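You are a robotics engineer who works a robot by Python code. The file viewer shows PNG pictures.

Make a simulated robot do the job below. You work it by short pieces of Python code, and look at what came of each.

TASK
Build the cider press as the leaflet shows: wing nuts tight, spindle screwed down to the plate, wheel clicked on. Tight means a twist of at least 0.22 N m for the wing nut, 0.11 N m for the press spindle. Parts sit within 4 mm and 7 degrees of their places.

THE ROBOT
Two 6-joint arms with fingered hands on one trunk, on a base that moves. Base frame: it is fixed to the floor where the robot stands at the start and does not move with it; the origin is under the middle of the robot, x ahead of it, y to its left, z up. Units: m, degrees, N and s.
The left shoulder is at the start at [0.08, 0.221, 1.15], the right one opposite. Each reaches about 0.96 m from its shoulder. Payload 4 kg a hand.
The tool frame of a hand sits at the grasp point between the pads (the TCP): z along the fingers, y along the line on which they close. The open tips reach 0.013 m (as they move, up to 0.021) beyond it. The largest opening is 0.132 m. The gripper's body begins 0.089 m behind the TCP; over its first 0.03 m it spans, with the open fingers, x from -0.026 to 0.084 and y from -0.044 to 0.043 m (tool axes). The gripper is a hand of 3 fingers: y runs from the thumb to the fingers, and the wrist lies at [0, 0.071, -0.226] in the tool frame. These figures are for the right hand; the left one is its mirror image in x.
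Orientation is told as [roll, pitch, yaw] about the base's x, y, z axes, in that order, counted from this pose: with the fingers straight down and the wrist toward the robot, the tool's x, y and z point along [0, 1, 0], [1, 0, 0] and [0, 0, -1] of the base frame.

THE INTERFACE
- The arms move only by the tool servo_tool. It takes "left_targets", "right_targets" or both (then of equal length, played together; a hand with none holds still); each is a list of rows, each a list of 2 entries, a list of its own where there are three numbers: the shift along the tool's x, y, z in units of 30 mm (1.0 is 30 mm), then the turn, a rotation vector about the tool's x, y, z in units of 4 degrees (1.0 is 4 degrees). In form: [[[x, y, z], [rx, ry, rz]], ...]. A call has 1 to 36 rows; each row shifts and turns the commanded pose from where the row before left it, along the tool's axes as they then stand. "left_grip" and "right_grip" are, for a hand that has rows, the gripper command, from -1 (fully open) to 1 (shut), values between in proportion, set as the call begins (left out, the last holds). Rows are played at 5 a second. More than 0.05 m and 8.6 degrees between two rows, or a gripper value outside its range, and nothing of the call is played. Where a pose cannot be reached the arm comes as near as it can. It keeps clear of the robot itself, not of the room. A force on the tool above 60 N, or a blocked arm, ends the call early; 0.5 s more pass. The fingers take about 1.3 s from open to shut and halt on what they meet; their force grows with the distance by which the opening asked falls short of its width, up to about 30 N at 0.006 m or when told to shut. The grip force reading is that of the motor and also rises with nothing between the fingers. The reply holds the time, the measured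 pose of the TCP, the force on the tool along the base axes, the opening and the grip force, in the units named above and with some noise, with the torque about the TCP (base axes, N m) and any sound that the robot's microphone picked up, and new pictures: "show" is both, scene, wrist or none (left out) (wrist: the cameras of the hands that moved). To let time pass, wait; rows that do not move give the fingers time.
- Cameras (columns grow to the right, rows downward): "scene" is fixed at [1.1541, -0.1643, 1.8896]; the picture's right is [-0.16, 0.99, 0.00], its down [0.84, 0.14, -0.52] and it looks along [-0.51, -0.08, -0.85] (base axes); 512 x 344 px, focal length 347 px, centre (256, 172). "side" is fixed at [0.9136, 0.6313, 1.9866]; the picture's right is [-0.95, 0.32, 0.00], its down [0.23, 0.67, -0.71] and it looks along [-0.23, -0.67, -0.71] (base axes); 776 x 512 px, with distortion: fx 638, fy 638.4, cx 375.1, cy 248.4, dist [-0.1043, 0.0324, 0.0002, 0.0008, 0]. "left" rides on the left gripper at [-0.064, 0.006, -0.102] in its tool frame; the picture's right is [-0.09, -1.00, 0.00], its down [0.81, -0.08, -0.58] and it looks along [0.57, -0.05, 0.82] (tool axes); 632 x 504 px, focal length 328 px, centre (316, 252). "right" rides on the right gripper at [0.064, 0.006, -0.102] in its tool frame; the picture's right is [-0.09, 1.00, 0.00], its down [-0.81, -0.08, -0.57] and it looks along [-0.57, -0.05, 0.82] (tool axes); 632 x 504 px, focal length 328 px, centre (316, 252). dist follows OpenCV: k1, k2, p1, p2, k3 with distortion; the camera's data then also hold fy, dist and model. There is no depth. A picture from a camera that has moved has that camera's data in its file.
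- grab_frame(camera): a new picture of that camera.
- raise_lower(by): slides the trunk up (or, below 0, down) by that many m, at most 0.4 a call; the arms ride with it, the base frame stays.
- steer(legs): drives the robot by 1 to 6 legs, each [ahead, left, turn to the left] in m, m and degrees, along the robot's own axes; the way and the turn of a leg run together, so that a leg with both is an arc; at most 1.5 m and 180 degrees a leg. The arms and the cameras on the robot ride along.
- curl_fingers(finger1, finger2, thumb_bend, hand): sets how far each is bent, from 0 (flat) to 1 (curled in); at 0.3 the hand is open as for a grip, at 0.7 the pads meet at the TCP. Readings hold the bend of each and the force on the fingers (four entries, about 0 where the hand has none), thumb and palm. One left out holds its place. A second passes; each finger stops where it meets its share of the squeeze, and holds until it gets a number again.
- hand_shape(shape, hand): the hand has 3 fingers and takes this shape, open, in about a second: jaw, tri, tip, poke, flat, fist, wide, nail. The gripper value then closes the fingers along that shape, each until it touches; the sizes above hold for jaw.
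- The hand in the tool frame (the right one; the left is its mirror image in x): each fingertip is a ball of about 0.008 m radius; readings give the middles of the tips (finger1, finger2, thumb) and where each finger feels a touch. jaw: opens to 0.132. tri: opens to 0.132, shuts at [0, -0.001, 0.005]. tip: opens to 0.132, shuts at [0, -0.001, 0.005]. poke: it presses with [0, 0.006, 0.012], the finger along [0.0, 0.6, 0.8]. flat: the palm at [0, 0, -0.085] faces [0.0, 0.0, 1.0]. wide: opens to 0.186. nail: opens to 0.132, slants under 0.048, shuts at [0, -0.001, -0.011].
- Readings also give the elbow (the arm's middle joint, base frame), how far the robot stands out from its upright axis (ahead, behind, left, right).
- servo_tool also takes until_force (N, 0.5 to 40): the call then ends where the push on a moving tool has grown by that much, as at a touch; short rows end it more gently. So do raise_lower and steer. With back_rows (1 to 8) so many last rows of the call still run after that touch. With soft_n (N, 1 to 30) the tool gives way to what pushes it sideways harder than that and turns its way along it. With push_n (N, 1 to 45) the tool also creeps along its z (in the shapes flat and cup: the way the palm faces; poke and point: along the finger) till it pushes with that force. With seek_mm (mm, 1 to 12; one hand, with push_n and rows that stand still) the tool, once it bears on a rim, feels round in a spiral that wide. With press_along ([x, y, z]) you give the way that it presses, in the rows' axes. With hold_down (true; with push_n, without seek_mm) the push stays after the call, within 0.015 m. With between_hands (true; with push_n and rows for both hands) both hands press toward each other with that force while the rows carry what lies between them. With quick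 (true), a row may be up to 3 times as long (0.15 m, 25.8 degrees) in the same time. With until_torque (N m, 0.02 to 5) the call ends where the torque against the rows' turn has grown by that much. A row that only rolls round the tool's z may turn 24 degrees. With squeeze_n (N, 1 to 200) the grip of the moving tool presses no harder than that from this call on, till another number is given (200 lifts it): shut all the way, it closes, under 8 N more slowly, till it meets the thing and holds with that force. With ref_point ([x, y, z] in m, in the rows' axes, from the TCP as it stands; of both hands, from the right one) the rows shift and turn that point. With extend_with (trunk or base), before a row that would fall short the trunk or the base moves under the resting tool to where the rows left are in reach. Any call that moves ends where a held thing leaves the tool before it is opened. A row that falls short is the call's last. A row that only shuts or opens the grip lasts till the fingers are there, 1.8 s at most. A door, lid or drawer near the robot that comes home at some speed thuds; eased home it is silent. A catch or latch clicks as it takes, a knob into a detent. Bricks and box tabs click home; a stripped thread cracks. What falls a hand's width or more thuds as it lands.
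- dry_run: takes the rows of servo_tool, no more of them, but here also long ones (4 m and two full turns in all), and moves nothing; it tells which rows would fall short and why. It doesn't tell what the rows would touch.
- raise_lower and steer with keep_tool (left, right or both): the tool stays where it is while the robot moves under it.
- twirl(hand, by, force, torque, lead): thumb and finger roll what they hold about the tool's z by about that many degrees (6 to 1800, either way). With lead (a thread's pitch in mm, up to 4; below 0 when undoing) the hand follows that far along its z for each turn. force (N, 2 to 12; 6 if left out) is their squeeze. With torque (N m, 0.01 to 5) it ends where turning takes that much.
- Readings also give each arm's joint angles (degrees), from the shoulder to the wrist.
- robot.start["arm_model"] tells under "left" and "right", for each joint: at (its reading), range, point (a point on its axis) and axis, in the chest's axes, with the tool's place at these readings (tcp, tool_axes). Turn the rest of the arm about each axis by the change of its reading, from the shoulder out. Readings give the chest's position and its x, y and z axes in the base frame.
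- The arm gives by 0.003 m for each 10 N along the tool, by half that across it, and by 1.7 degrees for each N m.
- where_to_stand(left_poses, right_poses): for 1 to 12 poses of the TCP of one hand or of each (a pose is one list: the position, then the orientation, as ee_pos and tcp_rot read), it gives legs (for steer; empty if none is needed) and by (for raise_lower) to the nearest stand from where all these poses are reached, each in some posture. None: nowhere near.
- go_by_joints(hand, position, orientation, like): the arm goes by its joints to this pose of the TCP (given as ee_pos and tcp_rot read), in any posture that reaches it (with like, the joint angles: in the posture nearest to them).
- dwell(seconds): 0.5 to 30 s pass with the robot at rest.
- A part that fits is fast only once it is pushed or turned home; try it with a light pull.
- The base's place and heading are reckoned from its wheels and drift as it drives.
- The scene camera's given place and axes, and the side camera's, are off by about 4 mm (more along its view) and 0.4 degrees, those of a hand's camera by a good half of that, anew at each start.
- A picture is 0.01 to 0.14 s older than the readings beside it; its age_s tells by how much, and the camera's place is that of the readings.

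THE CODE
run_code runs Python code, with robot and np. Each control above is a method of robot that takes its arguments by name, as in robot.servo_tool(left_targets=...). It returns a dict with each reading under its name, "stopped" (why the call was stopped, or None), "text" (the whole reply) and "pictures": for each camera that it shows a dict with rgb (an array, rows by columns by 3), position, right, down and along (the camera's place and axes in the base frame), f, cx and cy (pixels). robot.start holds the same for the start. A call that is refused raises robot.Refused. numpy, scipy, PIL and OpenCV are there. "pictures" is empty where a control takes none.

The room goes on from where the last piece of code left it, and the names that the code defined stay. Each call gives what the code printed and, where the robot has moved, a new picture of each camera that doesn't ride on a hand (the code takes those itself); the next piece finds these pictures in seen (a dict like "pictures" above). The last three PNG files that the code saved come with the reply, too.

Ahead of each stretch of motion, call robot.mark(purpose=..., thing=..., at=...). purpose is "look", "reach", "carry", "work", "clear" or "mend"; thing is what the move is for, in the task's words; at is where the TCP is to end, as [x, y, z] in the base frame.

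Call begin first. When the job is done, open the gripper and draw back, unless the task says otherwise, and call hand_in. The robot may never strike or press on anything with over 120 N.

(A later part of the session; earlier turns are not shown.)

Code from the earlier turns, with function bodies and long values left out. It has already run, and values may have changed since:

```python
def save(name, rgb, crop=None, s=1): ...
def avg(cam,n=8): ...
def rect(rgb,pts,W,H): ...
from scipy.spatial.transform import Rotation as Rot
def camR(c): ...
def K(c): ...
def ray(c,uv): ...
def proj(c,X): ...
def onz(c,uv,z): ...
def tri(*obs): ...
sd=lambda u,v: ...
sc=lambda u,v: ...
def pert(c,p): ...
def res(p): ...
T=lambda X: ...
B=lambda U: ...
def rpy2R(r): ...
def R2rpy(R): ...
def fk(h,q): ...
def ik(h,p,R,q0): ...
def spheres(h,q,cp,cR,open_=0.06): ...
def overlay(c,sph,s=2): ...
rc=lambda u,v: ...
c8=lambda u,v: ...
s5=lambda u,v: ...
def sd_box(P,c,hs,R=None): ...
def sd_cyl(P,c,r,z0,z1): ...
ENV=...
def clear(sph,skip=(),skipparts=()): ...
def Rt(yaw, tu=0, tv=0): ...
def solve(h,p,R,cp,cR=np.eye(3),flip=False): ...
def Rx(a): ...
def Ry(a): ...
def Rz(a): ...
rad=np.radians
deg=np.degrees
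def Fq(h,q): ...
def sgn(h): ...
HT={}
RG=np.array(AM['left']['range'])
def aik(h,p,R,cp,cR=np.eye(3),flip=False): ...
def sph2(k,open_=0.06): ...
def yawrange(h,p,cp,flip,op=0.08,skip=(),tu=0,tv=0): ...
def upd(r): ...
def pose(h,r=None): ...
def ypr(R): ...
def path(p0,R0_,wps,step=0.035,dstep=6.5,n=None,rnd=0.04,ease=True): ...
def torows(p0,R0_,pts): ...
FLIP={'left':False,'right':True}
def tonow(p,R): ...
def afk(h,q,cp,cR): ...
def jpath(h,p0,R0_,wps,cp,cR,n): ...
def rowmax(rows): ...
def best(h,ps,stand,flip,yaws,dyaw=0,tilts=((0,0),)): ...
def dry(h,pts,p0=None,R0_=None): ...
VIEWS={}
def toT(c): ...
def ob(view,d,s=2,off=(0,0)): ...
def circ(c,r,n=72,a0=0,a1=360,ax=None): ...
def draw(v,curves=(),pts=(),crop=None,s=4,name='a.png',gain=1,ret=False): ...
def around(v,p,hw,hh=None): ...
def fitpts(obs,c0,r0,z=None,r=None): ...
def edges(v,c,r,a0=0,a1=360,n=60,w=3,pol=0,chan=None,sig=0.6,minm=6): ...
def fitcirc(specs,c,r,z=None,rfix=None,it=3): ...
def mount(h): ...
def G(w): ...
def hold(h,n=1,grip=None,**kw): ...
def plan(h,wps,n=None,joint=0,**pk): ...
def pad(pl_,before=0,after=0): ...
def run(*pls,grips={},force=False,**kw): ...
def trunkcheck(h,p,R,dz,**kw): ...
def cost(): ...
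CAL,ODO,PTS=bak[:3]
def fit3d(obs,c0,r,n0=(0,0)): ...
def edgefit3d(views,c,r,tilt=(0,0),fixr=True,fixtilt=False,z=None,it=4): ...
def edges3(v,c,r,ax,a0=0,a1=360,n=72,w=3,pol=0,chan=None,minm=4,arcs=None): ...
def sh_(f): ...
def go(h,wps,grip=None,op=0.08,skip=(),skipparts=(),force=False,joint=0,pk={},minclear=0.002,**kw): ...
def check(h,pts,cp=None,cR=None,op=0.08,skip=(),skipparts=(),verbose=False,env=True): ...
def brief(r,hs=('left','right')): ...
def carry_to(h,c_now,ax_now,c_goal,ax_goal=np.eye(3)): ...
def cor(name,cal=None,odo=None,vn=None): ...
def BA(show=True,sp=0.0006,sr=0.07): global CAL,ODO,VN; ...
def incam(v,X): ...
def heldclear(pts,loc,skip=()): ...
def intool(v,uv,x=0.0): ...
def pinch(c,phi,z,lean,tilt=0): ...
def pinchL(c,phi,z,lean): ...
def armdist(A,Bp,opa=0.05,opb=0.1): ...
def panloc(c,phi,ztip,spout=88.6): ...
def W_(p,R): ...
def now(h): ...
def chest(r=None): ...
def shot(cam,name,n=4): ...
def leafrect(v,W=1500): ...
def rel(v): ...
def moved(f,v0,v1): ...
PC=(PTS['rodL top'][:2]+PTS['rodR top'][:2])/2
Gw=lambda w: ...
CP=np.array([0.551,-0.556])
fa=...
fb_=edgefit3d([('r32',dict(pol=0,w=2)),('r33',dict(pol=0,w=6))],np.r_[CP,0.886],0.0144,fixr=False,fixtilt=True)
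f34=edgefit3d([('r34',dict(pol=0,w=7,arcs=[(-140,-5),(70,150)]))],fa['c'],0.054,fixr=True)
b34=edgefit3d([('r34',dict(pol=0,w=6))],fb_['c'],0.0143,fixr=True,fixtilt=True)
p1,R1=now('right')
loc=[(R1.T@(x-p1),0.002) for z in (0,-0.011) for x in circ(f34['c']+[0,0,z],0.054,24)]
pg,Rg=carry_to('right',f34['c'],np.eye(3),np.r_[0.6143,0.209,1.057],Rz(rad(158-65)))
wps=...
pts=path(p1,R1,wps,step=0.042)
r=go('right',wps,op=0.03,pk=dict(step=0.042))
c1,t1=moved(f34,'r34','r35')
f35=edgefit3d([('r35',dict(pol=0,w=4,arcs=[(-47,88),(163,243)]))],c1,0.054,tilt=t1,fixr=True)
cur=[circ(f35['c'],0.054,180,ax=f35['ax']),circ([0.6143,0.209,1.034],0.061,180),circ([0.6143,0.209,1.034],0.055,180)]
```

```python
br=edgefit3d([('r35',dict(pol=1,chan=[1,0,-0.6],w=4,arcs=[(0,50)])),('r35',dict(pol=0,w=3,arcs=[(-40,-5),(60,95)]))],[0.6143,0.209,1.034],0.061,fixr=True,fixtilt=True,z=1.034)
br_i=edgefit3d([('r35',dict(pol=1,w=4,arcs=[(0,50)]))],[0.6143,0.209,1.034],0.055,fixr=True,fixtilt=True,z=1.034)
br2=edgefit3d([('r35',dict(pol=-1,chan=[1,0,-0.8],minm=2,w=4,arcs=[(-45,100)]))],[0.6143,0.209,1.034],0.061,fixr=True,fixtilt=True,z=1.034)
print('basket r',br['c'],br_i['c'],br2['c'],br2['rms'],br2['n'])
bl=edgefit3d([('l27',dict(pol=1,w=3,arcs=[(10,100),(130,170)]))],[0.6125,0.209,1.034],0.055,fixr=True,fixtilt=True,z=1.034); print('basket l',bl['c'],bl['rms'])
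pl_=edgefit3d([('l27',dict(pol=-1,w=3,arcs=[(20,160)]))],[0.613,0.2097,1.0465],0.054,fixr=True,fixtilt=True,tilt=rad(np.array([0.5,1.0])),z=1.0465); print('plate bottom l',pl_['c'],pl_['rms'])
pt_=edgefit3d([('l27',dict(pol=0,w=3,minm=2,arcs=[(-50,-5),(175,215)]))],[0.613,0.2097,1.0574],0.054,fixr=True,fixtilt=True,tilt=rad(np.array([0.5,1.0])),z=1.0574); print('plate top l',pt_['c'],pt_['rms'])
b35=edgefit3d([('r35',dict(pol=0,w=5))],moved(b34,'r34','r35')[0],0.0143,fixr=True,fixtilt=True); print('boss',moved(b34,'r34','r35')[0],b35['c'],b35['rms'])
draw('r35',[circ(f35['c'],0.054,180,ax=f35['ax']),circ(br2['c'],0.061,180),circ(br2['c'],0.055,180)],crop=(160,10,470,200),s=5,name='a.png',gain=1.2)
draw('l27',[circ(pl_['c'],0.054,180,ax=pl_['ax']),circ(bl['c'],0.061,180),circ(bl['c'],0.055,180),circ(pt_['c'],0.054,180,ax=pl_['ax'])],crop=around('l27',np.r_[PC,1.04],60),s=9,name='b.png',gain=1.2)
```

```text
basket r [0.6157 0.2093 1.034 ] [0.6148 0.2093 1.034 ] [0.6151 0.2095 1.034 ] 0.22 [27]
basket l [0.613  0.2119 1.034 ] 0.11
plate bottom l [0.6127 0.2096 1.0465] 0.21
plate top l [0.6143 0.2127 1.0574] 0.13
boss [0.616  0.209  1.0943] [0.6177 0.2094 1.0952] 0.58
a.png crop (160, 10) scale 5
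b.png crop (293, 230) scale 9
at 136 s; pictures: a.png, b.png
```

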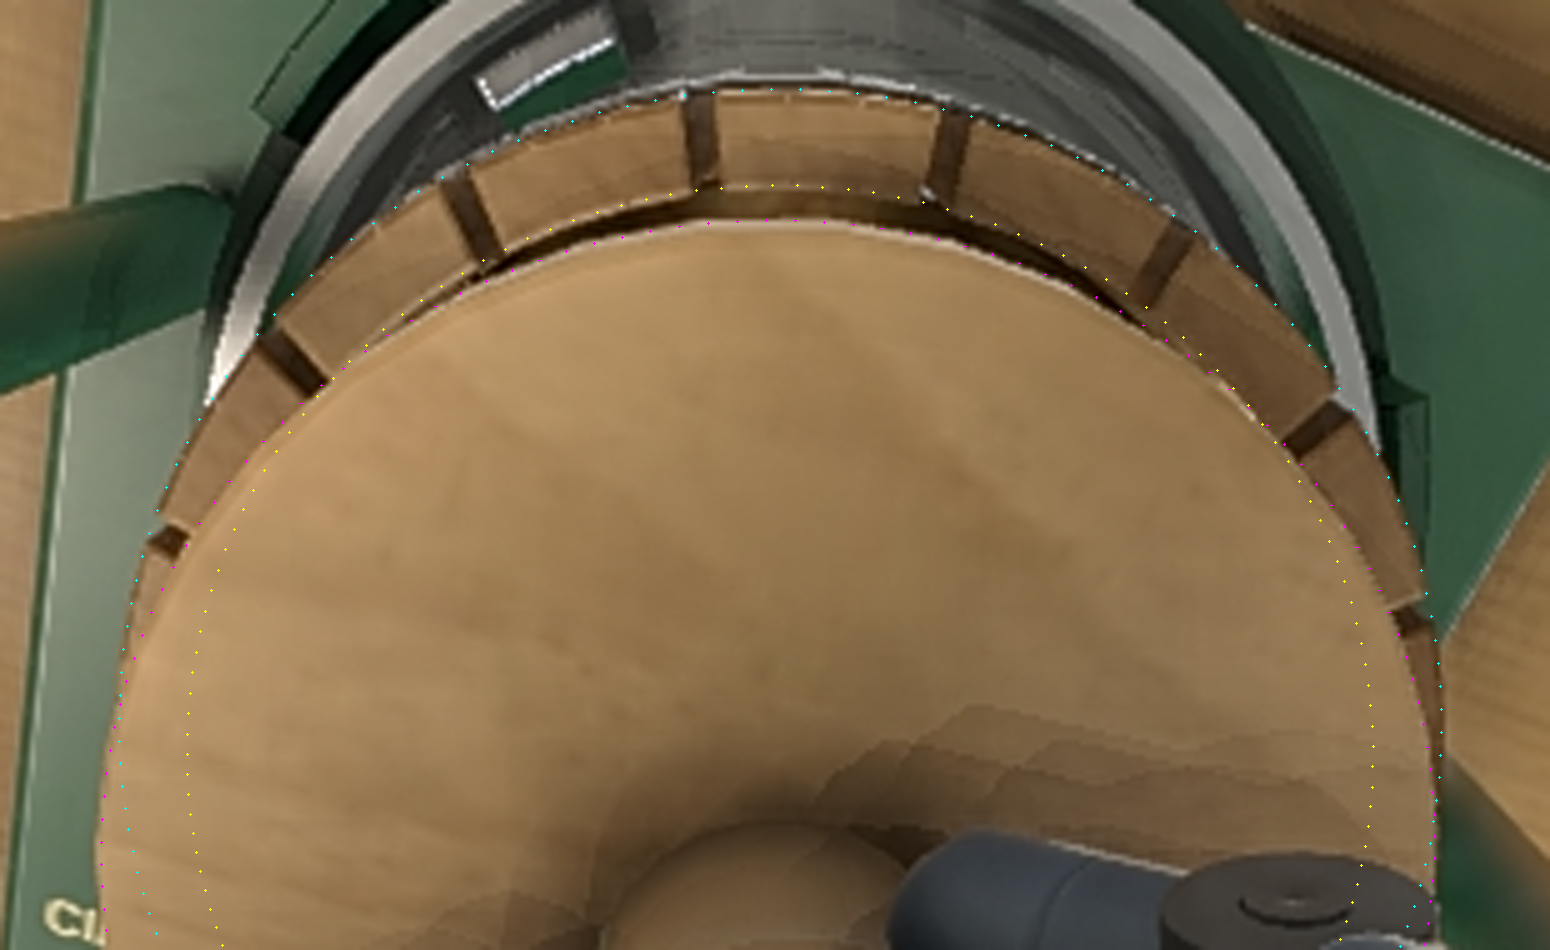

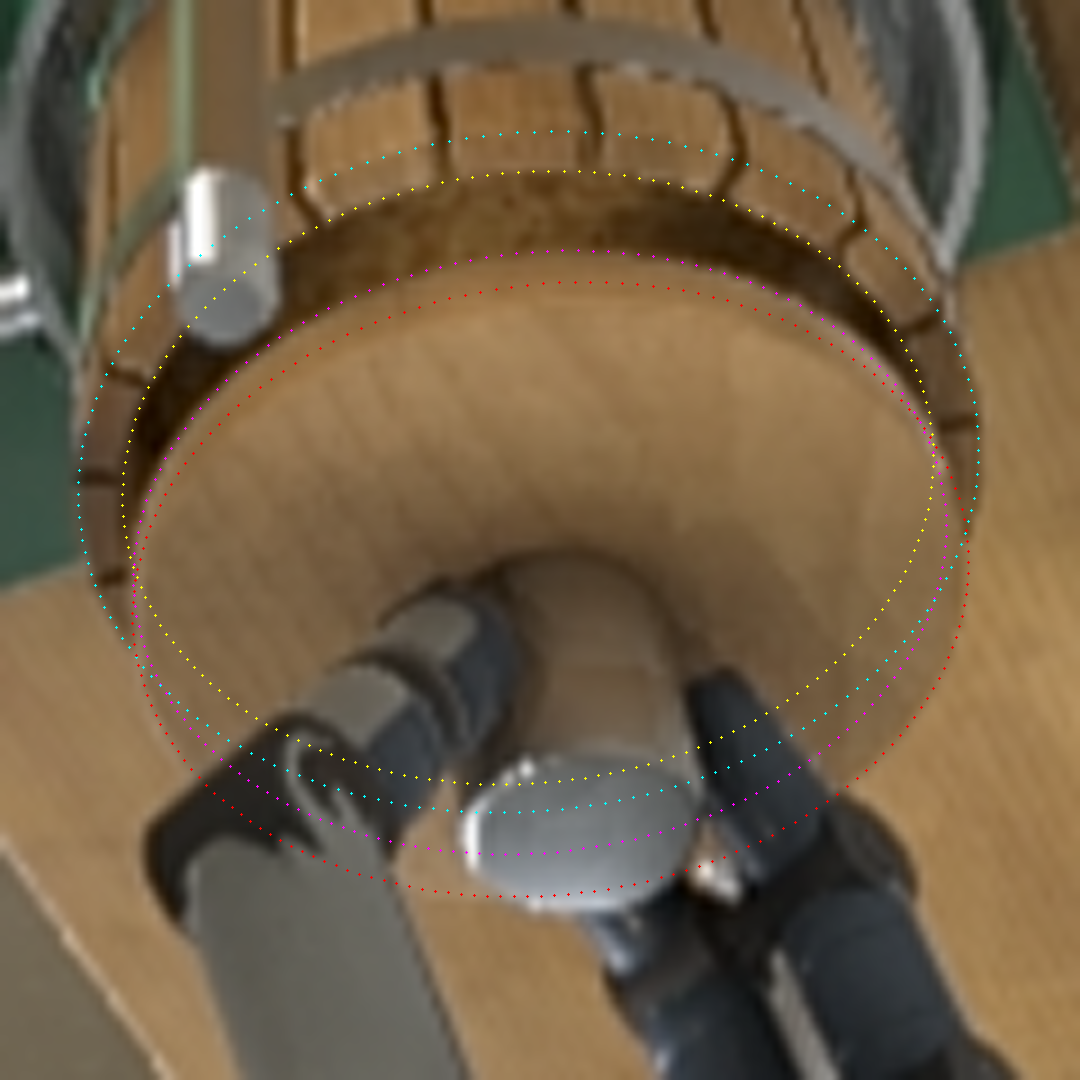

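```python
Q=Rot.from_rotvec(rad(np.array([0.9,2.2,0]))).as_matrix()
pa,Ra=carry_to('right',f35['c'],Q,np.r_[0.6151,0.2096,1.051],np.eye(3))
r=go('right',[(pa,Ra),(pa+[0,0,-0.038],Ra)],op=0.03,skip=('basket',),pk=dict(n=10,rnd=0.0,ease=False),until_force=3.5)
shot('right','r36'); shot('left','l28'); c1,t1=moved(f35,'r35','r36')
f36=edgefit3d([('r36',dict(pol=0,w=4,arcs=[(-47,88),(163,243)]))],c1,0.054,tilt=t1,fixr=True); print(c1,deg(t1),f36['c'],f36['tilt'],f36['rms'])
cur=[circ(f36['c'],0.054,180,ax=f36['ax']),circ(br2['c'],0.061,180)]
draw('r36',cur,crop=(110,0,520,360),s=3,name='a.png',gain=1.2); draw('l28',[],crop=around('l28',np.r_[PC,1.04],70),s=8,name='b.png',gain=1.2)
```

```text
right rows 10 margin 20 max dq 1 clear (0.052, 'rods', 'fing', 0) q end [ -38.   16.    0.   85. -143.   90.  -74.]
right T [0.6117 0.2095 1.0368] [  1.3  -1.3 -65.1] F [-1.6  0.5  0. ] M [-0.032  0.055  0.02 ] w 0.0228 gf 30.1 q [ -38   16    0   86 -143   90  -73]
  at [0.6132 0.2104 1.0374] [  1.33  -1.29 -65.11] err mm [0.2 0.5 1.2]
[0.6152 0.2101 1.0142] [0.5875 0.6101] [0.6145 0.2102 1.0141] [-0.8  1.2] 0.54
a.png crop (110, 0) scale 3
b.png crop (283, 220) scale 8
at 138 s; pictures: scene, side, a.png, b.png
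```

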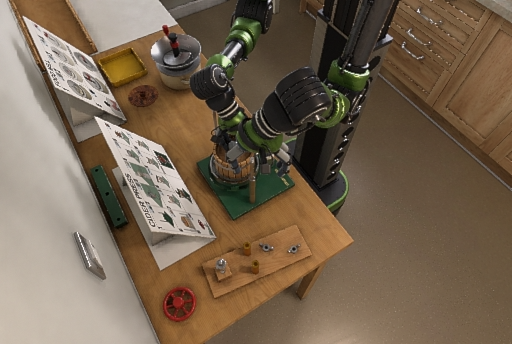

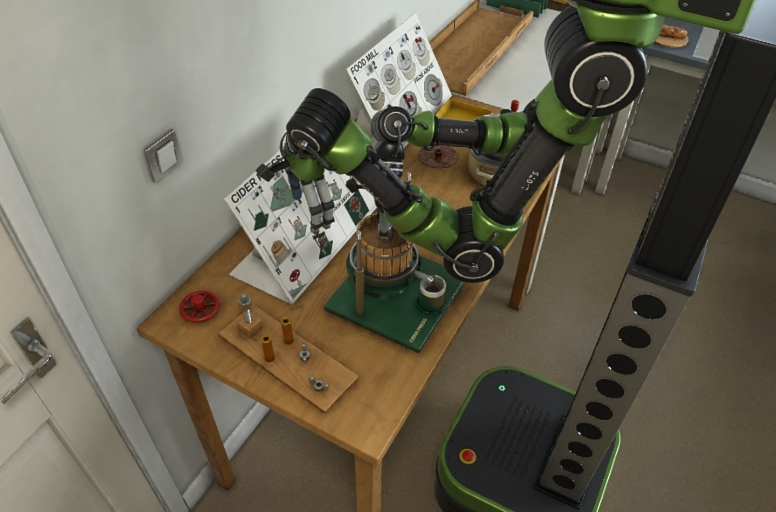

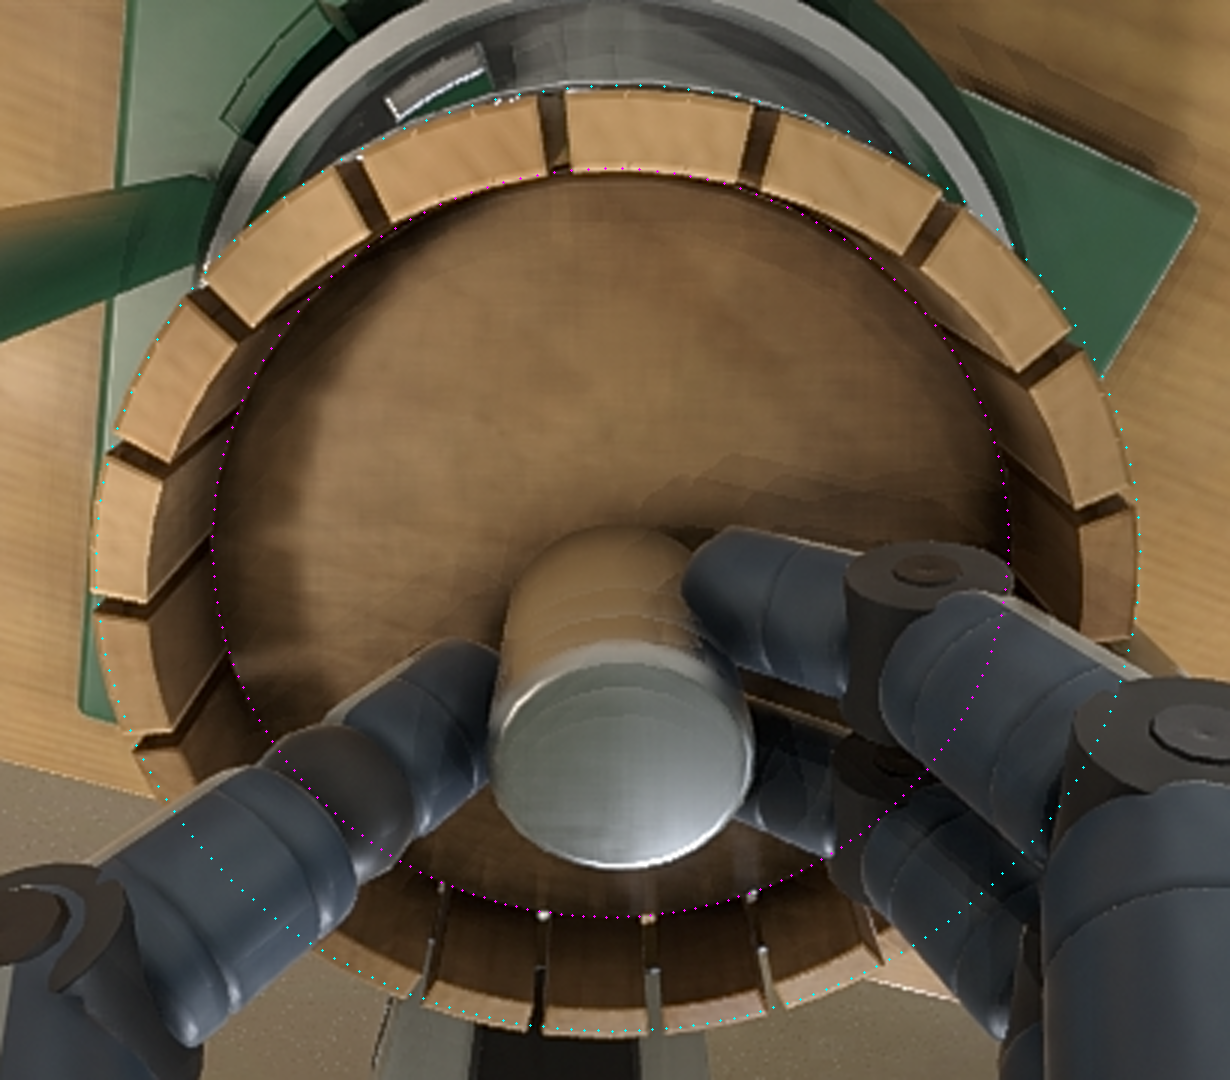

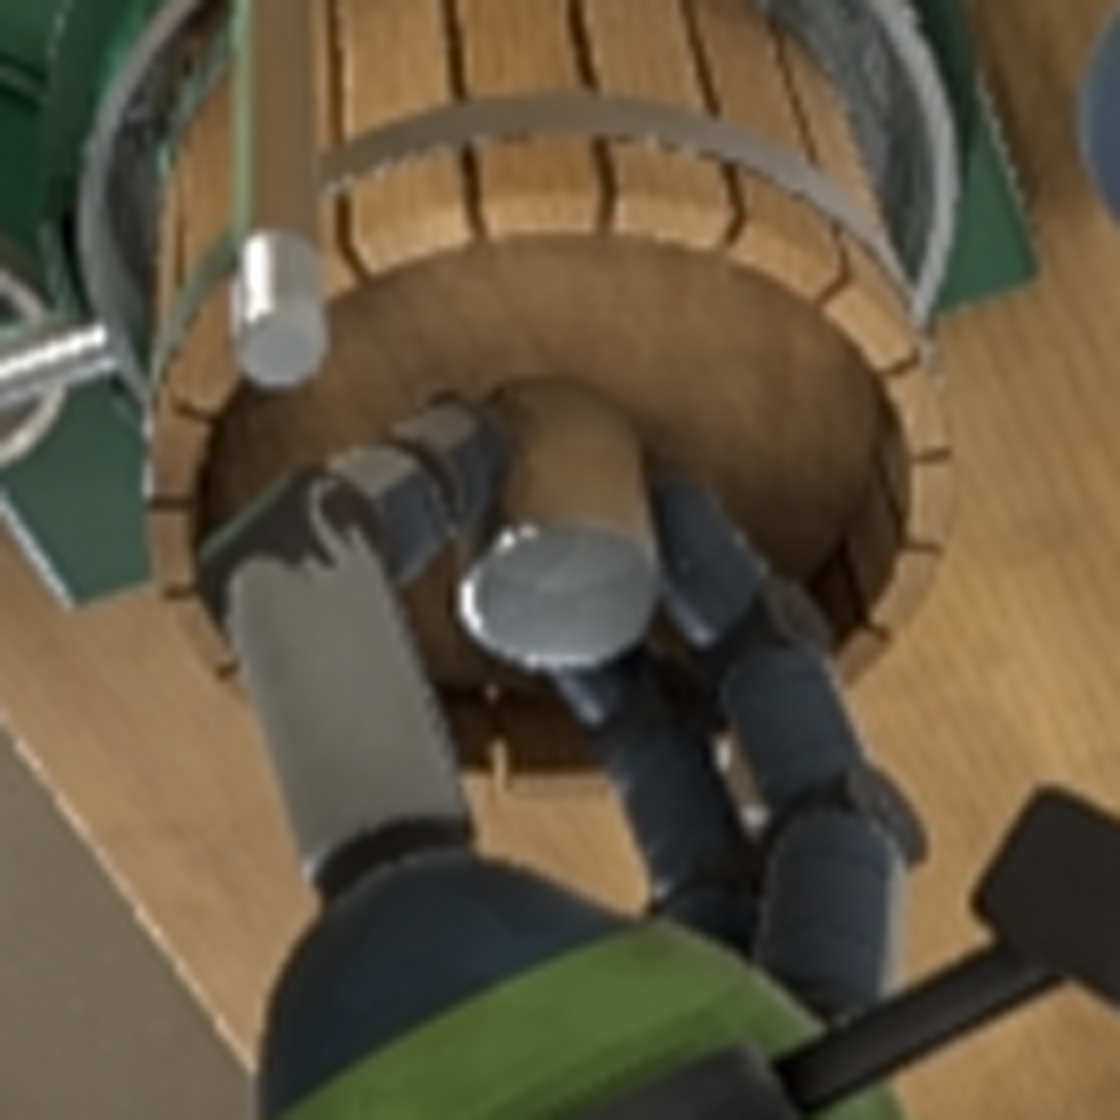

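```python
p1,R1=now('right')
r=go('right',[(p1+[-0.0005,0,-0.006],R1)],op=0.03,skip=('basket',),pk=dict(n=3,rnd=0.0,ease=False),until_force=4)
```

```text
right rows 3 margin 21 max dq 0 clear (0.052, 'rods', 'fing', 0) q end [ -38.   16.    0.   84. -143.   89.  -74.]
STOPPED: stopped in row 3 (right hand): the force on the tool changed by as much as was asked; the commanded pose now lies on the row's line, as far along as the tool got
right T [0.612  0.2097 1.0378] [  1.2  -1.5 -65.2] F [ 0.1 -0.3 -2.4] M [-0.05   0.004 -0.02 ] w 0.0228 gf 29.2 q [ -38   16    0   86 -143   90  -73]
  at [0.6138 0.2095 1.038 ] [  1.28  -1.44 -65.13] err mm [ 1.2 -0.9  6.5]
at 139 s; pictures: scene, side
```

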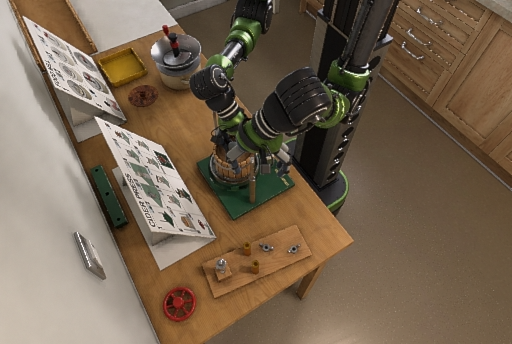

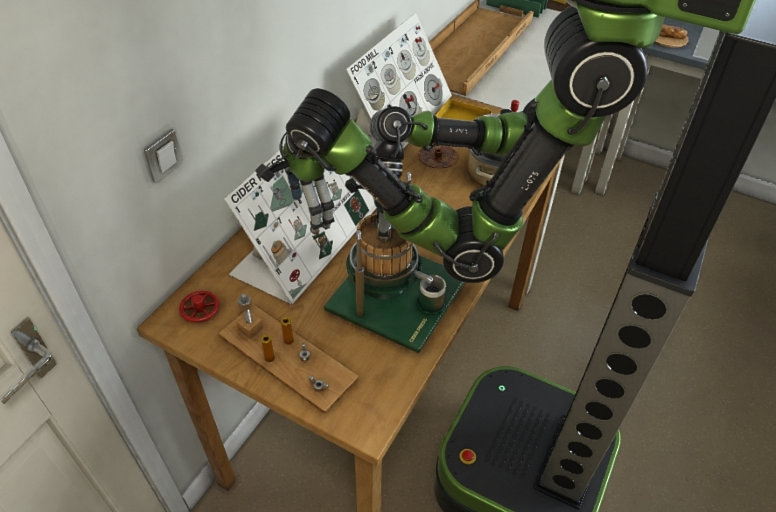

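```python
cp,cR=chest(); print(cp,RG, HT['left'][:,0])
rodL=PTS['rodL top'].copy(); rodR=PTS['rodR top'].copy(); print(rodL,rodR)
S1=np.array([0.7194,0.4533]); S2=np.array([0.729,0.512])
def yawrange(h,p,cp,cR=np.eye(3),flip=None,m=3):
    flip=FLIP[h] if flip is None else flip; ok=[]
    for y in range(-360,361,5):
        k=aik(h,p,Rt(y),cp,cR,flip); ok.append(k is not None and k['m']>=m)
    ys=np.arange(-360,361,5); out=[]; s=None
    for y,o in zip(ys,ok):
        if o and s is None: s=y
        if not o and s is not None:
            if -180<=s<180: out.append((int(s),int(y-5)))
            s=None
    return out
for nm,p in [('S1',np.r_[S1,0.905]),('S2',np.r_[S2,0.905]),('S1up',np.r_[S1,1.0]),('rodL hi',np.r_[rodL[:2],1.19]),('rodL lo',np.r_[rodL[:2],1.07]),('rodR hi',np.r_[rodR[:2],1.19]),('rodR lo',np.r_[rodR[:2],1.07])]:
    print(nm,yawrange('left',p,cp,cR))
for b in [(0.175,0.07),(0.175,0.19),(0.10,0.19),(0.05,0.19),(0.0,0.19),(-0.05,0.19),(0.0,0.0),(0.05,0.0)]:
    c=np.array([b[0]+0.004,b[1],1.585])
    print(b,[(nm,yawrange('left',p,c)) for nm,p in [('nutL',np.r_[rodL[:2],1.12]),('nutR',np.r_[rodR[:2],1.12]),('sp hi',np.r_[PC,1.2]),('sp lo',np.r_[PC,1.15])]])
```

```text
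[0.1792 0.0727 1.5836] [[-107.  107.]
 [ -66.  124.]
 [   0.    0.]
 [   2.  147.]
 [-164.  164.]
 [-115.  115.]
 [-172.  172.]] [ 0.0002  1.     -0.    ]
[0.6148 0.3166 1.1156] [0.6119 0.1008 1.1156]
S1 [(-150, 10), (25, 190)]
S2 [(-145, -35), (85, 195)]
S1up [(-150, -45), (85, 190)]
rodL hi [(-160, -120), (125, 170)]
rodL lo [(-165, -90), (100, 170)]
rodR hi [(90, 135), (165, 215)]
rodR lo [(65, 140), (165, 240)]
(0.175, 0.07) [('nutL', [(-165, -100), (110, 170)]), ('nutR', [(75, 140), (165, 230)]), ('sp hi', [(-180, -135), (110, 150)]), ('sp lo', [(-180, -125), (95, 155)])]
(0.175, 0.19) [('nutL', [(-180, -120), (90, 155)]), ('nutR', [(55, 125), (150, 225)]), ('sp hi', [(90, 135), (165, 210)]), ('sp lo', [(80, 135), (165, 225)])]
(0.1, 0.19) [('nutL', [(-180, -110), (85, 155)]), ('nutR', [(55, 130), (155, 235)]), ('sp hi', [(85, 140), (170, 225)]), ('sp lo', [(75, 140), (170, 235)])]
(0.05, 0.19) [('nutL', [(-180, -105), (80, 155)]), ('nutR', [(50, 135), (160, 245)]), ('sp hi', [(80, 145), (170, 230)]), ('sp lo', [(75, 145), (170, 240)])]
(0.0, 0.19) [('nutL', [(-175, -95), (75, 155)]), ('nutR', [(35, 140), (160, 265)]), ('sp hi', [(75, 145), (175, 240)]), ('sp lo', [(65, 145), (170, 250)])]
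(-0.05, 0.19) [('nutL', [(-175, -85), (65, 160)]), ('nutR', [(50, 140), (165, 255)]), ('sp hi', [(70, 145), (175, 255)]), ('sp lo', [(55, 150), (175, 265)])]
(0.0, 0.0) [('nutL', [(-155, -75), (95, 175)]), ('nutR', [(-180, -100), (75, 155)]), ('sp hi', [(-165, -105), (100, 165)]), ('sp lo', [(-170, -95), (95, 165)])]
(0.05, 0.0) [('nutL', [(-155, -80), (105, 180)]), ('nutR', [(-180, -105), (80, 155)]), ('sp hi', [(-165, -110), (110, 165)]), ('sp lo', [(-170, -100), (100, 165)])]
at 139 s; pictures: none, as the robot has not moved
```

```python
ENV['plate']=lambda P:sd_cyl(P,(0.6145,0.2095),0.015,1.0,1.051)
mp,mR=mount('right')
def camat(h,p,R):
    mp,mR=mount(h); d=dict(VIEWS['r36' if h=='right' else 'l28']); d.pop('M0',None)
    d['position']=np.array(p)+R@mp; d['right'],d['down'],d['along']=mR@R.T; return d
for p,y in [((0.76,0.0,1.17),-140),((0.78,-0.04,1.19),-140),((0.76,-0.05,1.19),-150),((0.80,-0.02,1.2),-135)]:
    k=aik('right',p,Rt(y),cp,cR,True); c=camat('right',p,Rt(y))
    print(p,y,k['q'].round(),round(k['m']),clear(sph2(k,0.06)),proj(c,rodR).round(),proj(c,rodL).round(),[round(float(np.min(armdist([(np.r_[rodR[:2],z],Rt(115))],[(np.array(p),Rt(y))])[0] if 0 else 0)),3) for z in (1.07,)])
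    for z in (1.07,1.19):
        A=sph2(k,0.06); Bp=sph2(aik('left',np.r_[rodR[:2],z],Rt(115),cp,cR,False),0.04)
        print('   ',min((round(float(np.linalg.norm(a[0]-b[0])-a[1]-b[1]),3),a[2],b[2]) for a in A for b in Bp))
```

```text
(0.76, 0.0, 1.17) -140 [ -13.   19.    0.  105. -163.   87.  -22.] 1 (0.136, 'leaf', 'fing') [[398. 377.]] [[261. 472.]] [0.0]
    (0.106, 'fing', 'palm')
    (0.084, 'fore', 'palm')
(0.78, -0.04, 1.19) -140 [  -8.   22.    0.  104. -160.   90.  -26.] 4 (0.129, 'leaf', 'fing') [[380. 386.]] [[262. 470.]] [0.0]
    (0.145, 'fore', 'palm')
    (0.119, 'fore', 'palm')
(0.76, -0.05, 1.19) -150 [  -8.   18.    0.  109. -166.   89.  -17.] -2 (0.142, 'leaf', 'fing') [[396. 378.]] [[299. 472.]] [0.0]
    (0.139, 'fing', 'palm')
    (0.118, 'fore', 'palm')
(0.8, -0.02, 1.2) -135 [  -9.   26.    0.   99. -158.   90.  -29.] 6 (0.121, 'leaf', 'fing') [[388. 378.]] [[258. 457.]] [0.0]
    (0.134, 'fore', 'palm')
    (0.109, 'fore', 'palm')
at 139 s; pictures: none, as the robot has not moved
```

```python
robot.mark(purpose='clear',thing='pressing plate',at=list(B([0.79,-0.03,1.19])))
r=hold('right',1,grip=Gw(0.055))
p1,R1=now('right')
A=plan('right',[(p1+[0,0,0.05],R1),((0.66,0.19,1.13),Rt(-78)),((0.73,0.09,1.17),Rt(-105)),((0.79,-0.03,1.19),Rt(-133))],step=0.04)
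Bq=plan('left',[((0.705,0.447,1.12),Rt(146)),(np.r_[S1,0.975],Rt(145))],n=len(A['pts']))
w1=check('right',A['pts'],op=0.055,skip=('plate',)); w2=check('left',Bq['pts'],op=0.06); print(armdist(A,Bq,0.06,0.08))
if min(w1,w2)>0.005:
    robot.mark(purpose='reach',thing='sleeve',at=list(B(np.r_[S1,0.91])))
    r=run(A,Bq,grips={'left':G(0.042)})
    shot('left','l29'); shot('right','r37')
    draw('l29',[circ(np.r_[S1,0.918],0.011),circ(np.r_[S2,0.918],0.011)],s=2,name='a.png',gain=1.2)
    draw('r37',pts=[rodL,rodR],s=2,name='b.png',gain=1.2)
```

```text
right T [0.6127 0.208  1.0363] [  1.5  -1.3 -65.1] F [-0.  -0.8 -0.5] M [-0.016  0.027 -0.02 ] w 0.0545 gf 0.0 q [ -38   16    0   86 -143   90  -73]
right rows 14 margin 8 max dq 4 clear (0.008, 'basket', 'fing', 0) q end [  -8.   24.    0.  100. -156.   91.  -32.]
left rows 14 margin 7 max dq 4 clear (0.047, 'sleeves', 'fing', 13) q end [ 26.  11.   0.  81.  36. -74. 114.]
0.142
right T [ 0.7893 -0.0319  1.1915] [   0.3    0.3 -132.9] F [-0.3 -0.2  0.6] M [-0.042 -0.003 -0.02 ] w 0.0544 gf 0.0 q [  -8   24    0  101 -156   91  -32]
left T [0.7204 0.451  0.9769] [  0.1   0.1 145. ] F [-1.6  0.  -0.6] M [0.012 0.029 0.   ] w 0.0421 gf 0.1 q [ 27  11   0  82  36 -75 115]
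  at [ 0.7905 -0.0311  1.1929] [   0.3     0.32 -132.89] err mm [ 0.5 -1.1  2.9]
  at [0.7212 0.4517 0.9768] [  0.18   0.15 145.  ] err mm [ 1.8 -1.6  1.8]
a.png crop (0, 0) scale 2
b.png crop (0, 0) scale 2
at 145 s; pictures: scene, side, a.png, b.png
```

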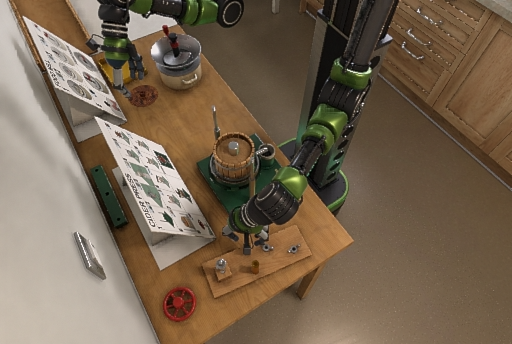

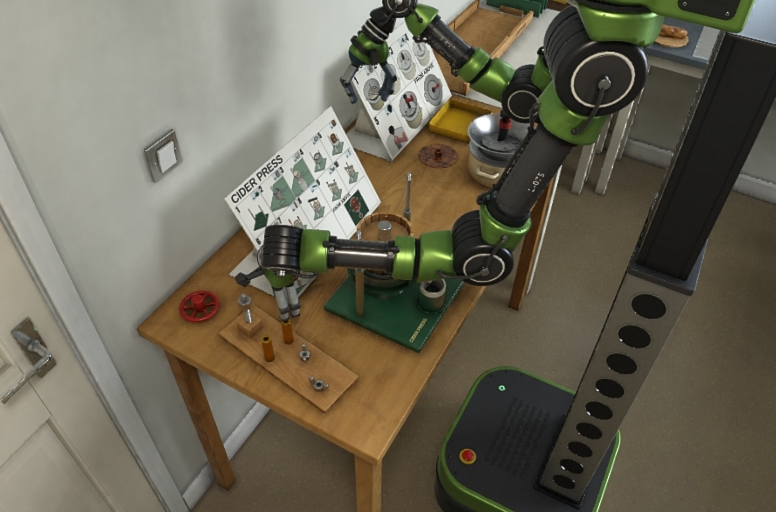

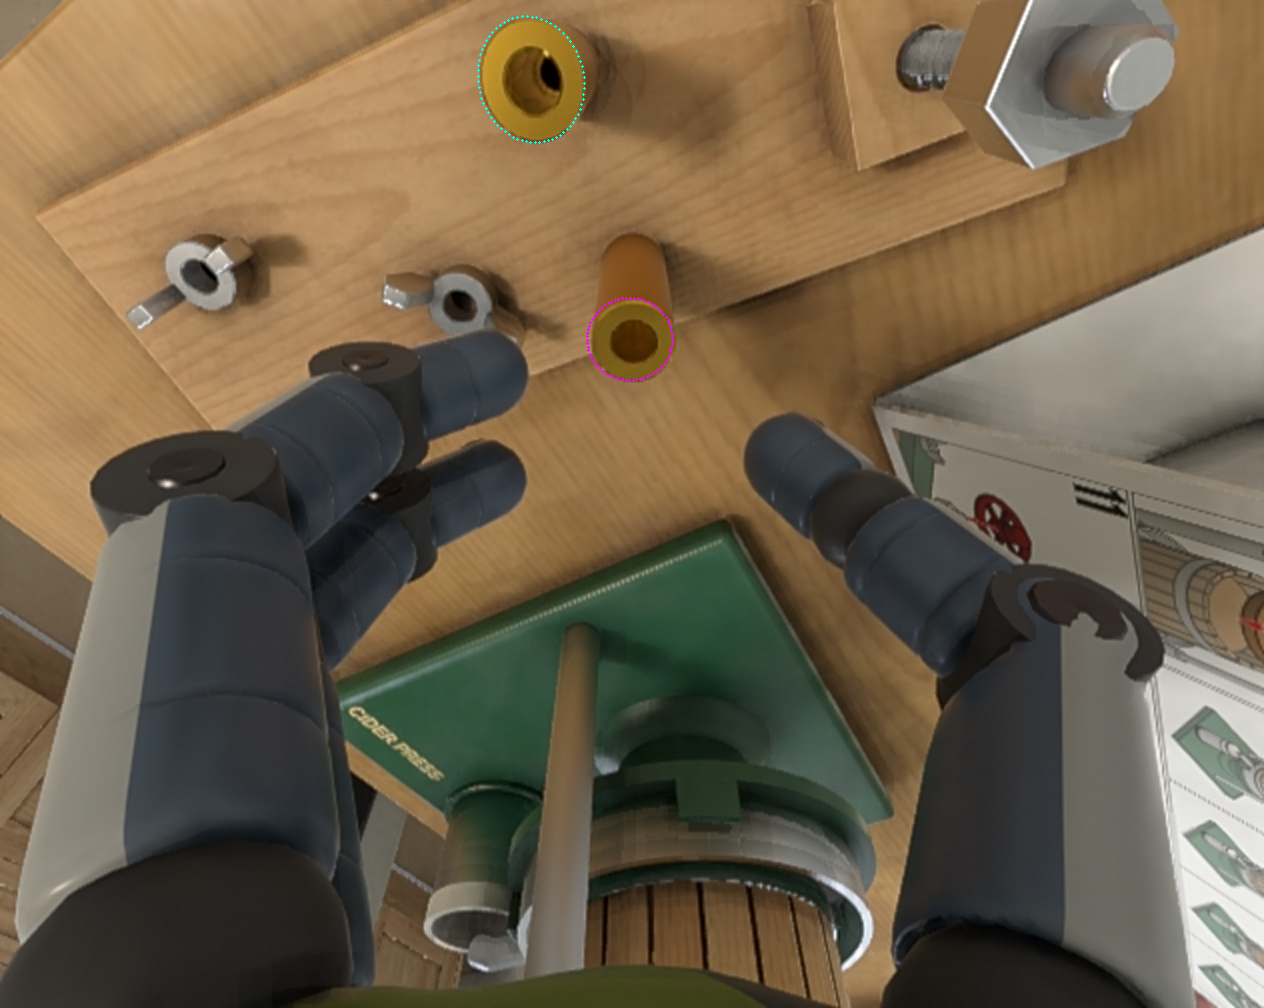

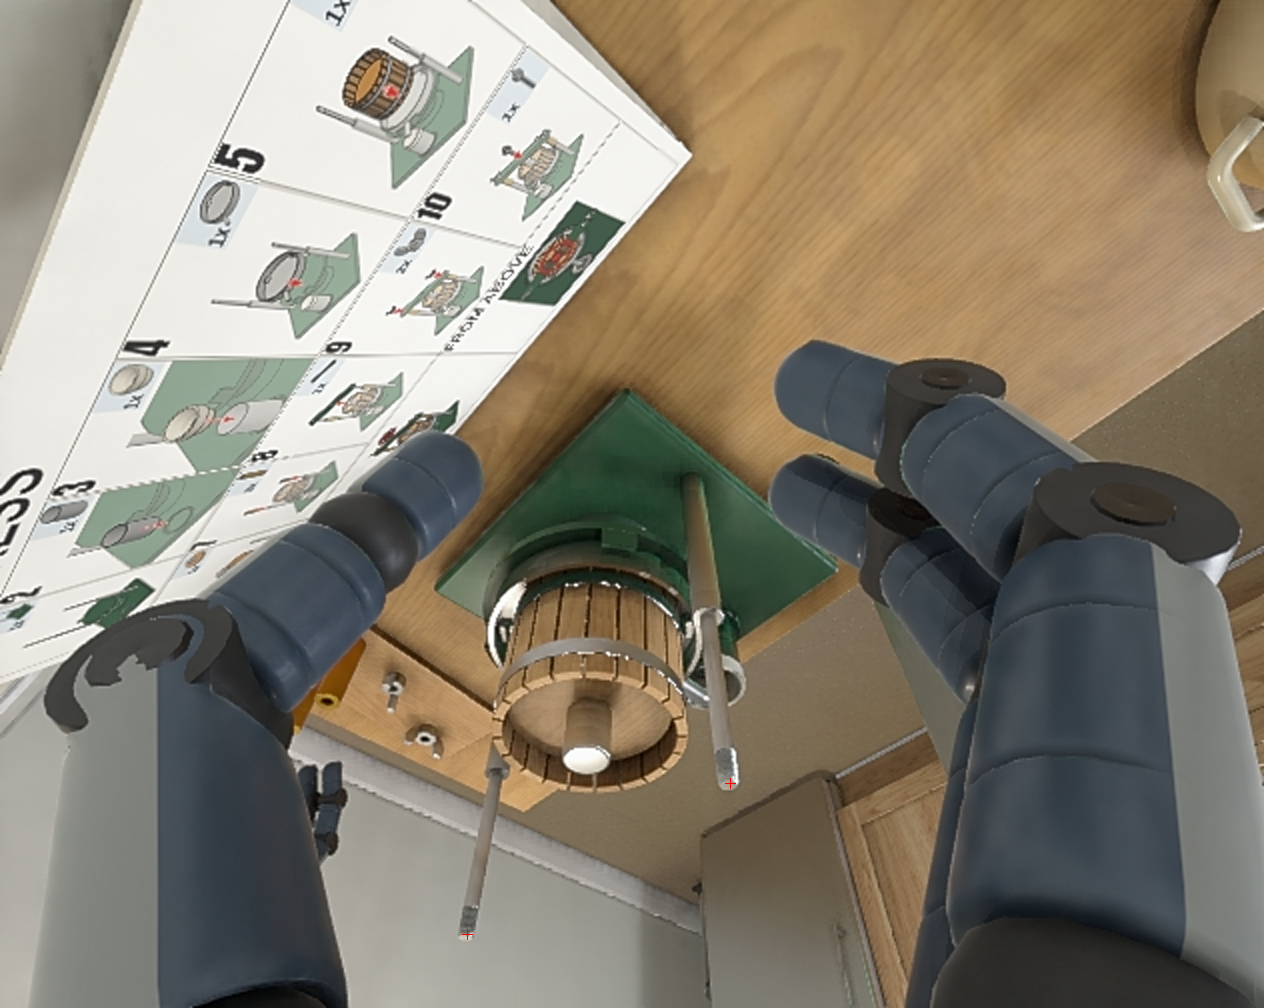

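```python
def views_of(p,hs=('left','right'),dmax=0.5):
    out=[]
    for v in VIEWS:
        if v in('r_pre','s_held') or VIEWS[v]['cam'] not in hs: continue
        c=cor(v); uv=proj(c,p)[0]; H,W=c['rgb'].shape[:2]; d=(np.array(p)-c['position'])@c['along']
        if 0<d<dmax and 10<uv[0]<W-10 and 10<uv[1]<H-10: out.append((v,uv.round().tolist(),round(float(d),2)))
    return out
print(views_of(np.r_[S1,0.918]))
for nm,S,vs in [('S1',S1,['l29','l23']),('S2',S2,['l29'])]:
    fo=edgefit3d([(v,dict(pol=0,w=2.5)) for v in vs],np.r_[S,0.918],0.0105,fixr=False,fixtilt=True,z=None if len(vs)>1 else 0.918)
    fi=edgefit3d([(v,dict(pol=1,w=2.5)) for v in vs],fo['c'],0.0058,fixr=False,fixtilt=True,z=None if len(vs)>1 else 0.918)
    print(nm,fo['c'],fo['r'],fo['rms'],fi['c'],fi['r'],fi['rms'])
draw('l29',crop=(50,90,350,200),s=5,name='a.png',gain=1.2)
draw('l29',crop=(220,0,600,100),s=4,name='b.png',gain=1.2)
draw('r37',crop=(210,330,400,480),s=7,name='c.png',gain=1.1)
```

```text
[('l6', [405.0, 154.0], 0.33), ('l7', [464.0, 241.0], 0.2), ('l8', [397.0, 142.0], 0.36), ('l9', [397.0, 142.0], 0.36), ('l10', [397.0, 142.0], 0.36), ('l11', [397.0, 142.0], 0.36), ('l12', [397.0, 142.0], 0.36), ('l13', [397.0, 142.0], 0.36), ('l14', [397.0, 142.0], 0.36), ('l15', [397.0, 142.0], 0.36), ('l16', [389.0, 129.0], 0.41), ('l17', [353.0, 21.0], 0.34), ('l18', [353.0, 20.0], 0.34), ('l19', [353.0, 20.0], 0.34), ('l20', [353.0, 22.0], 0.34), ('l21', [357.0, 20.0], 0.3), ('l22', [359.0, 23.0], 0.3), ('l23', [357.0, 23.0], 0.3), ('l24', [358.0, 23.0], 0.3), ('l25', [358.0, 23.0], 0.3), ('l26', [358.0, 23.0], 0.3), ('l27', [354.0, 23.0], 0.34), ('l28', [354.0, 23.0], 0.34), ('l29', [315.0, 170.0], 0.17)]
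S1 [0.7204 0.4538 0.9221] 0.0105 0.65 [0.7205 0.4535 0.9204] 0.00588 0.35
S2 [0.7293 0.5116 0.918 ] 0.01086 0.68 [0.7293 0.5119 0.918 ] 0.00615 0.2
a.png crop (50, 90) scale 5
b.png crop (220, 0) scale 4
c.png crop (210, 330) scale 7
at 145 s; pictures: a.png, b.png, c.png
```

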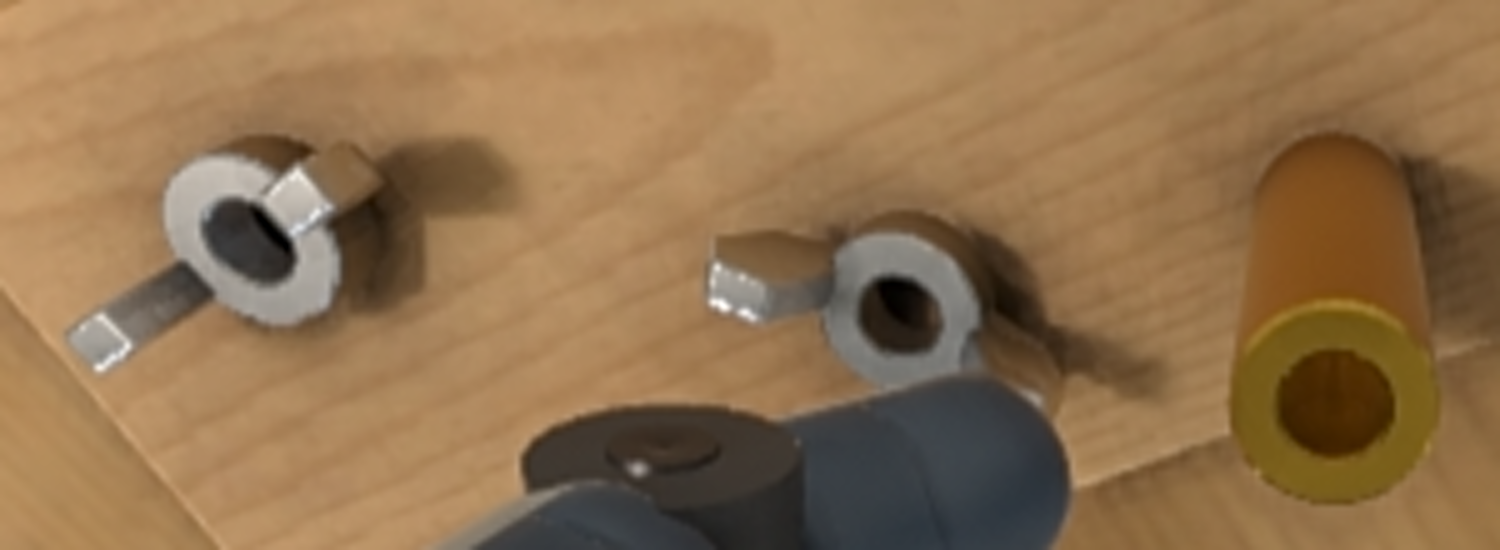

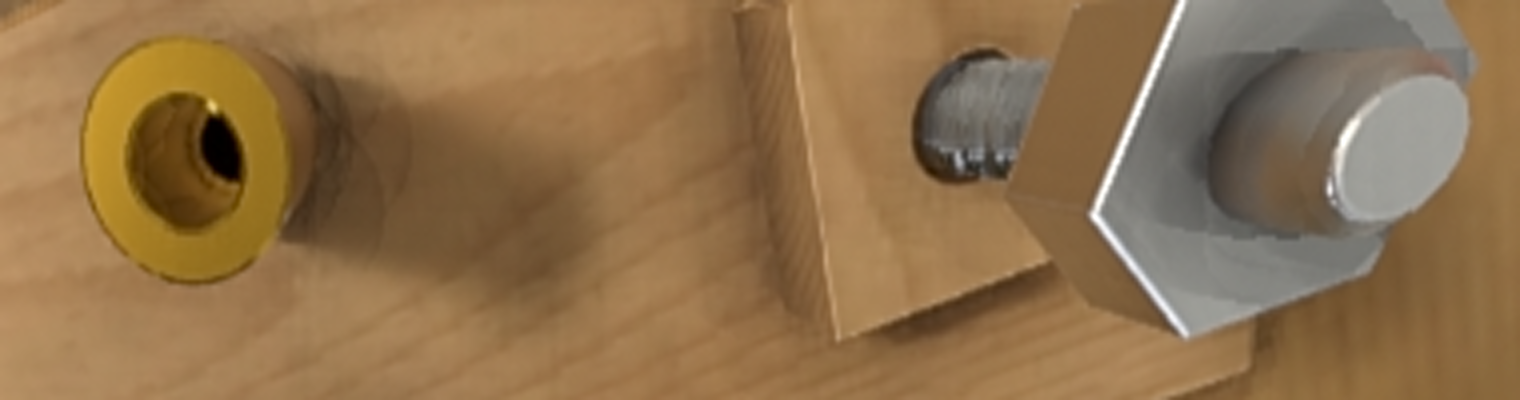

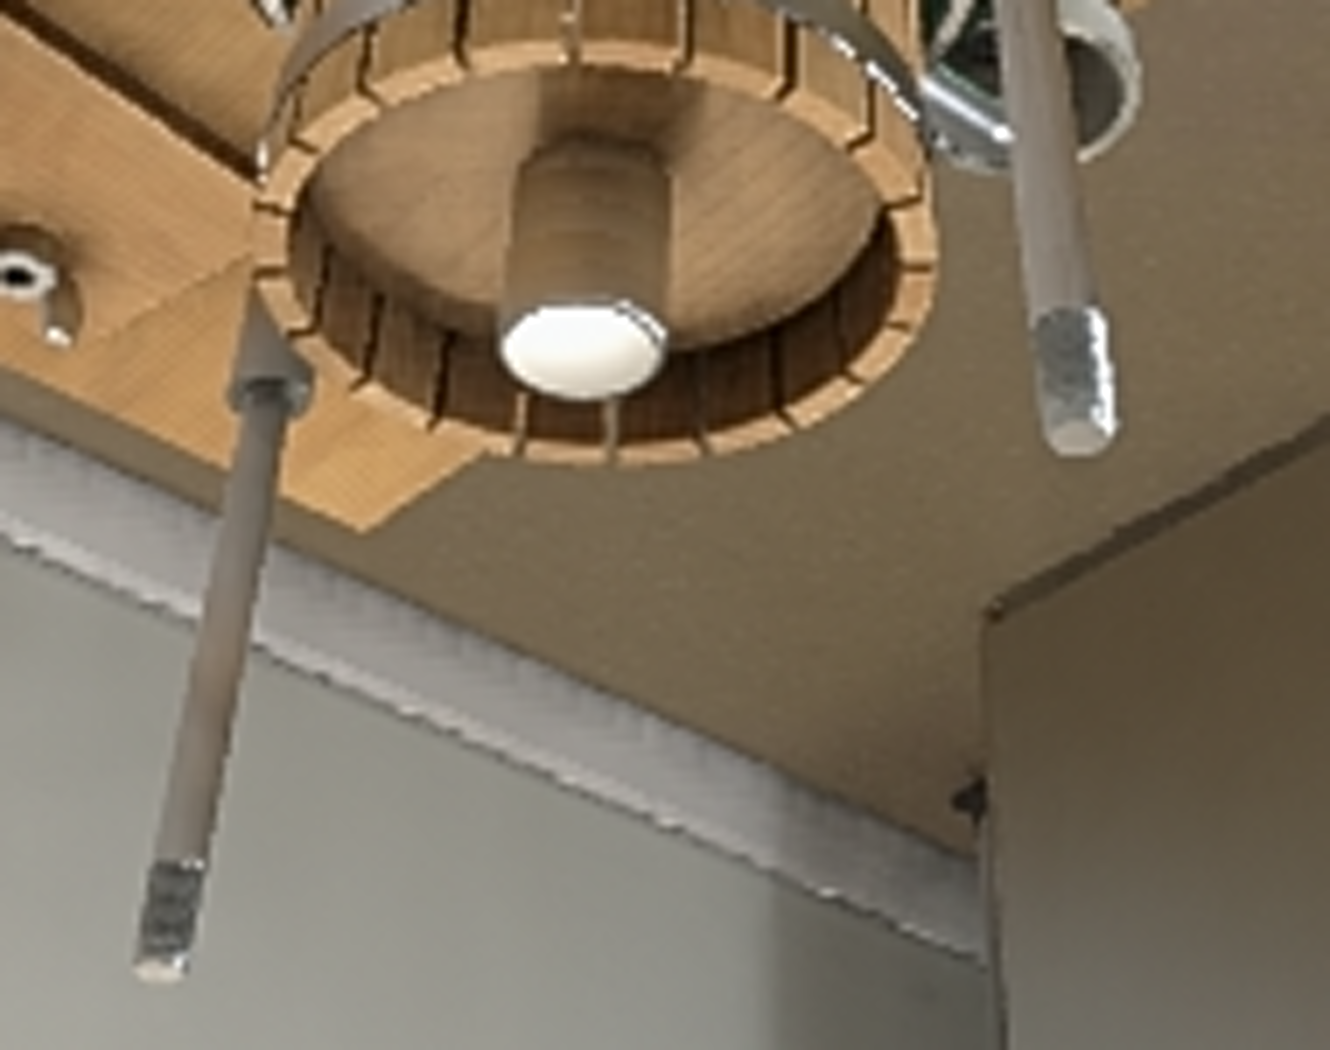

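```python
S1=np.array([0.7204,0.4537])
r=go('left',[(np.r_[S1,0.94],Rt(145)),(np.r_[S1,0.912],Rt(145))],op=0.042,skip=('sleeves',),pk=dict(n=4))
shot('left','l30')
fo=edgefit3d([('l29',dict(pol=0,w=2.5)),('l30',dict(pol=0,w=6))],np.r_[S1,0.921],0.0105,fixr=False,fixtilt=True); fi=edgefit3d([('l29',dict(pol=1,w=2.5)),('l30',dict(pol=1,w=5))],fo['c'],0.0059,fixr=False,fixtilt=True)
print(fo['c'],fo['r'],fo['rms'],fi['c'],fi['r'],fi['rms']); p,R=now('left'); print('in tool',R.T@(fo['c']-p))
if np.linalg.norm((R.T@(fo['c']-p))[:2])<0.003:
    r=hold('left',1,grip=1.0,squeeze_n=24); print(r['left_finger forces'],r['left_fingertips']); shot('left','l31')
draw('l31' if 'l31' in VIEWS else 'l30',[circ(fo['c'],fo['r']),circ(np.r_[fo['c'][:2],0.851],fo['r'])],s=2,name='a.png',gain=1.2)
```

```text
left rows 4 margin 42 max dq 5 clear (0.045, 'spindle', 'fing', 2) q end [ 26.  13.   0.  68.  38. -65. 107.]
left T [0.7179 0.4551 0.9126] [ -0.3   0.  145.1] F [-0.5 -0.1  0.6] M [-0.021 -0.008 -0.02 ] w 0.0421 gf 0.0 q [ 27  12   0  70  38 -66 107]
  at [0.7185 0.4545 0.9136] [ -0.16  -0.07 145.15] err mm [-1.9  0.8  1.6]
[0.7196 0.4528 0.9191] 0.01083 0.4 [0.7203 0.4536 0.9206] 0.00571 0.41
in tool [ 0.0007 -0.0019 -0.0055]
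left T [0.7175 0.4548 0.9121] [ -0.3   0.  145. ] F [0.2 0.4 0.9] M [-0.043  0.012  0.01 ] w 0.0132 gf 16.6 q [ 27  12   0  70  38 -66 107]
[7.4, 8.2, 0.0, 0.0, 14.8, 0.0] [[-0.0122, 0.0108, 0.0054], [0.0121, 0.0134, 0.0046], [-0.0015, -0.0158, 0.003]]
a.png crop (0, 0) scale 2
at 148 s; pictures: scene, side, a.png
```

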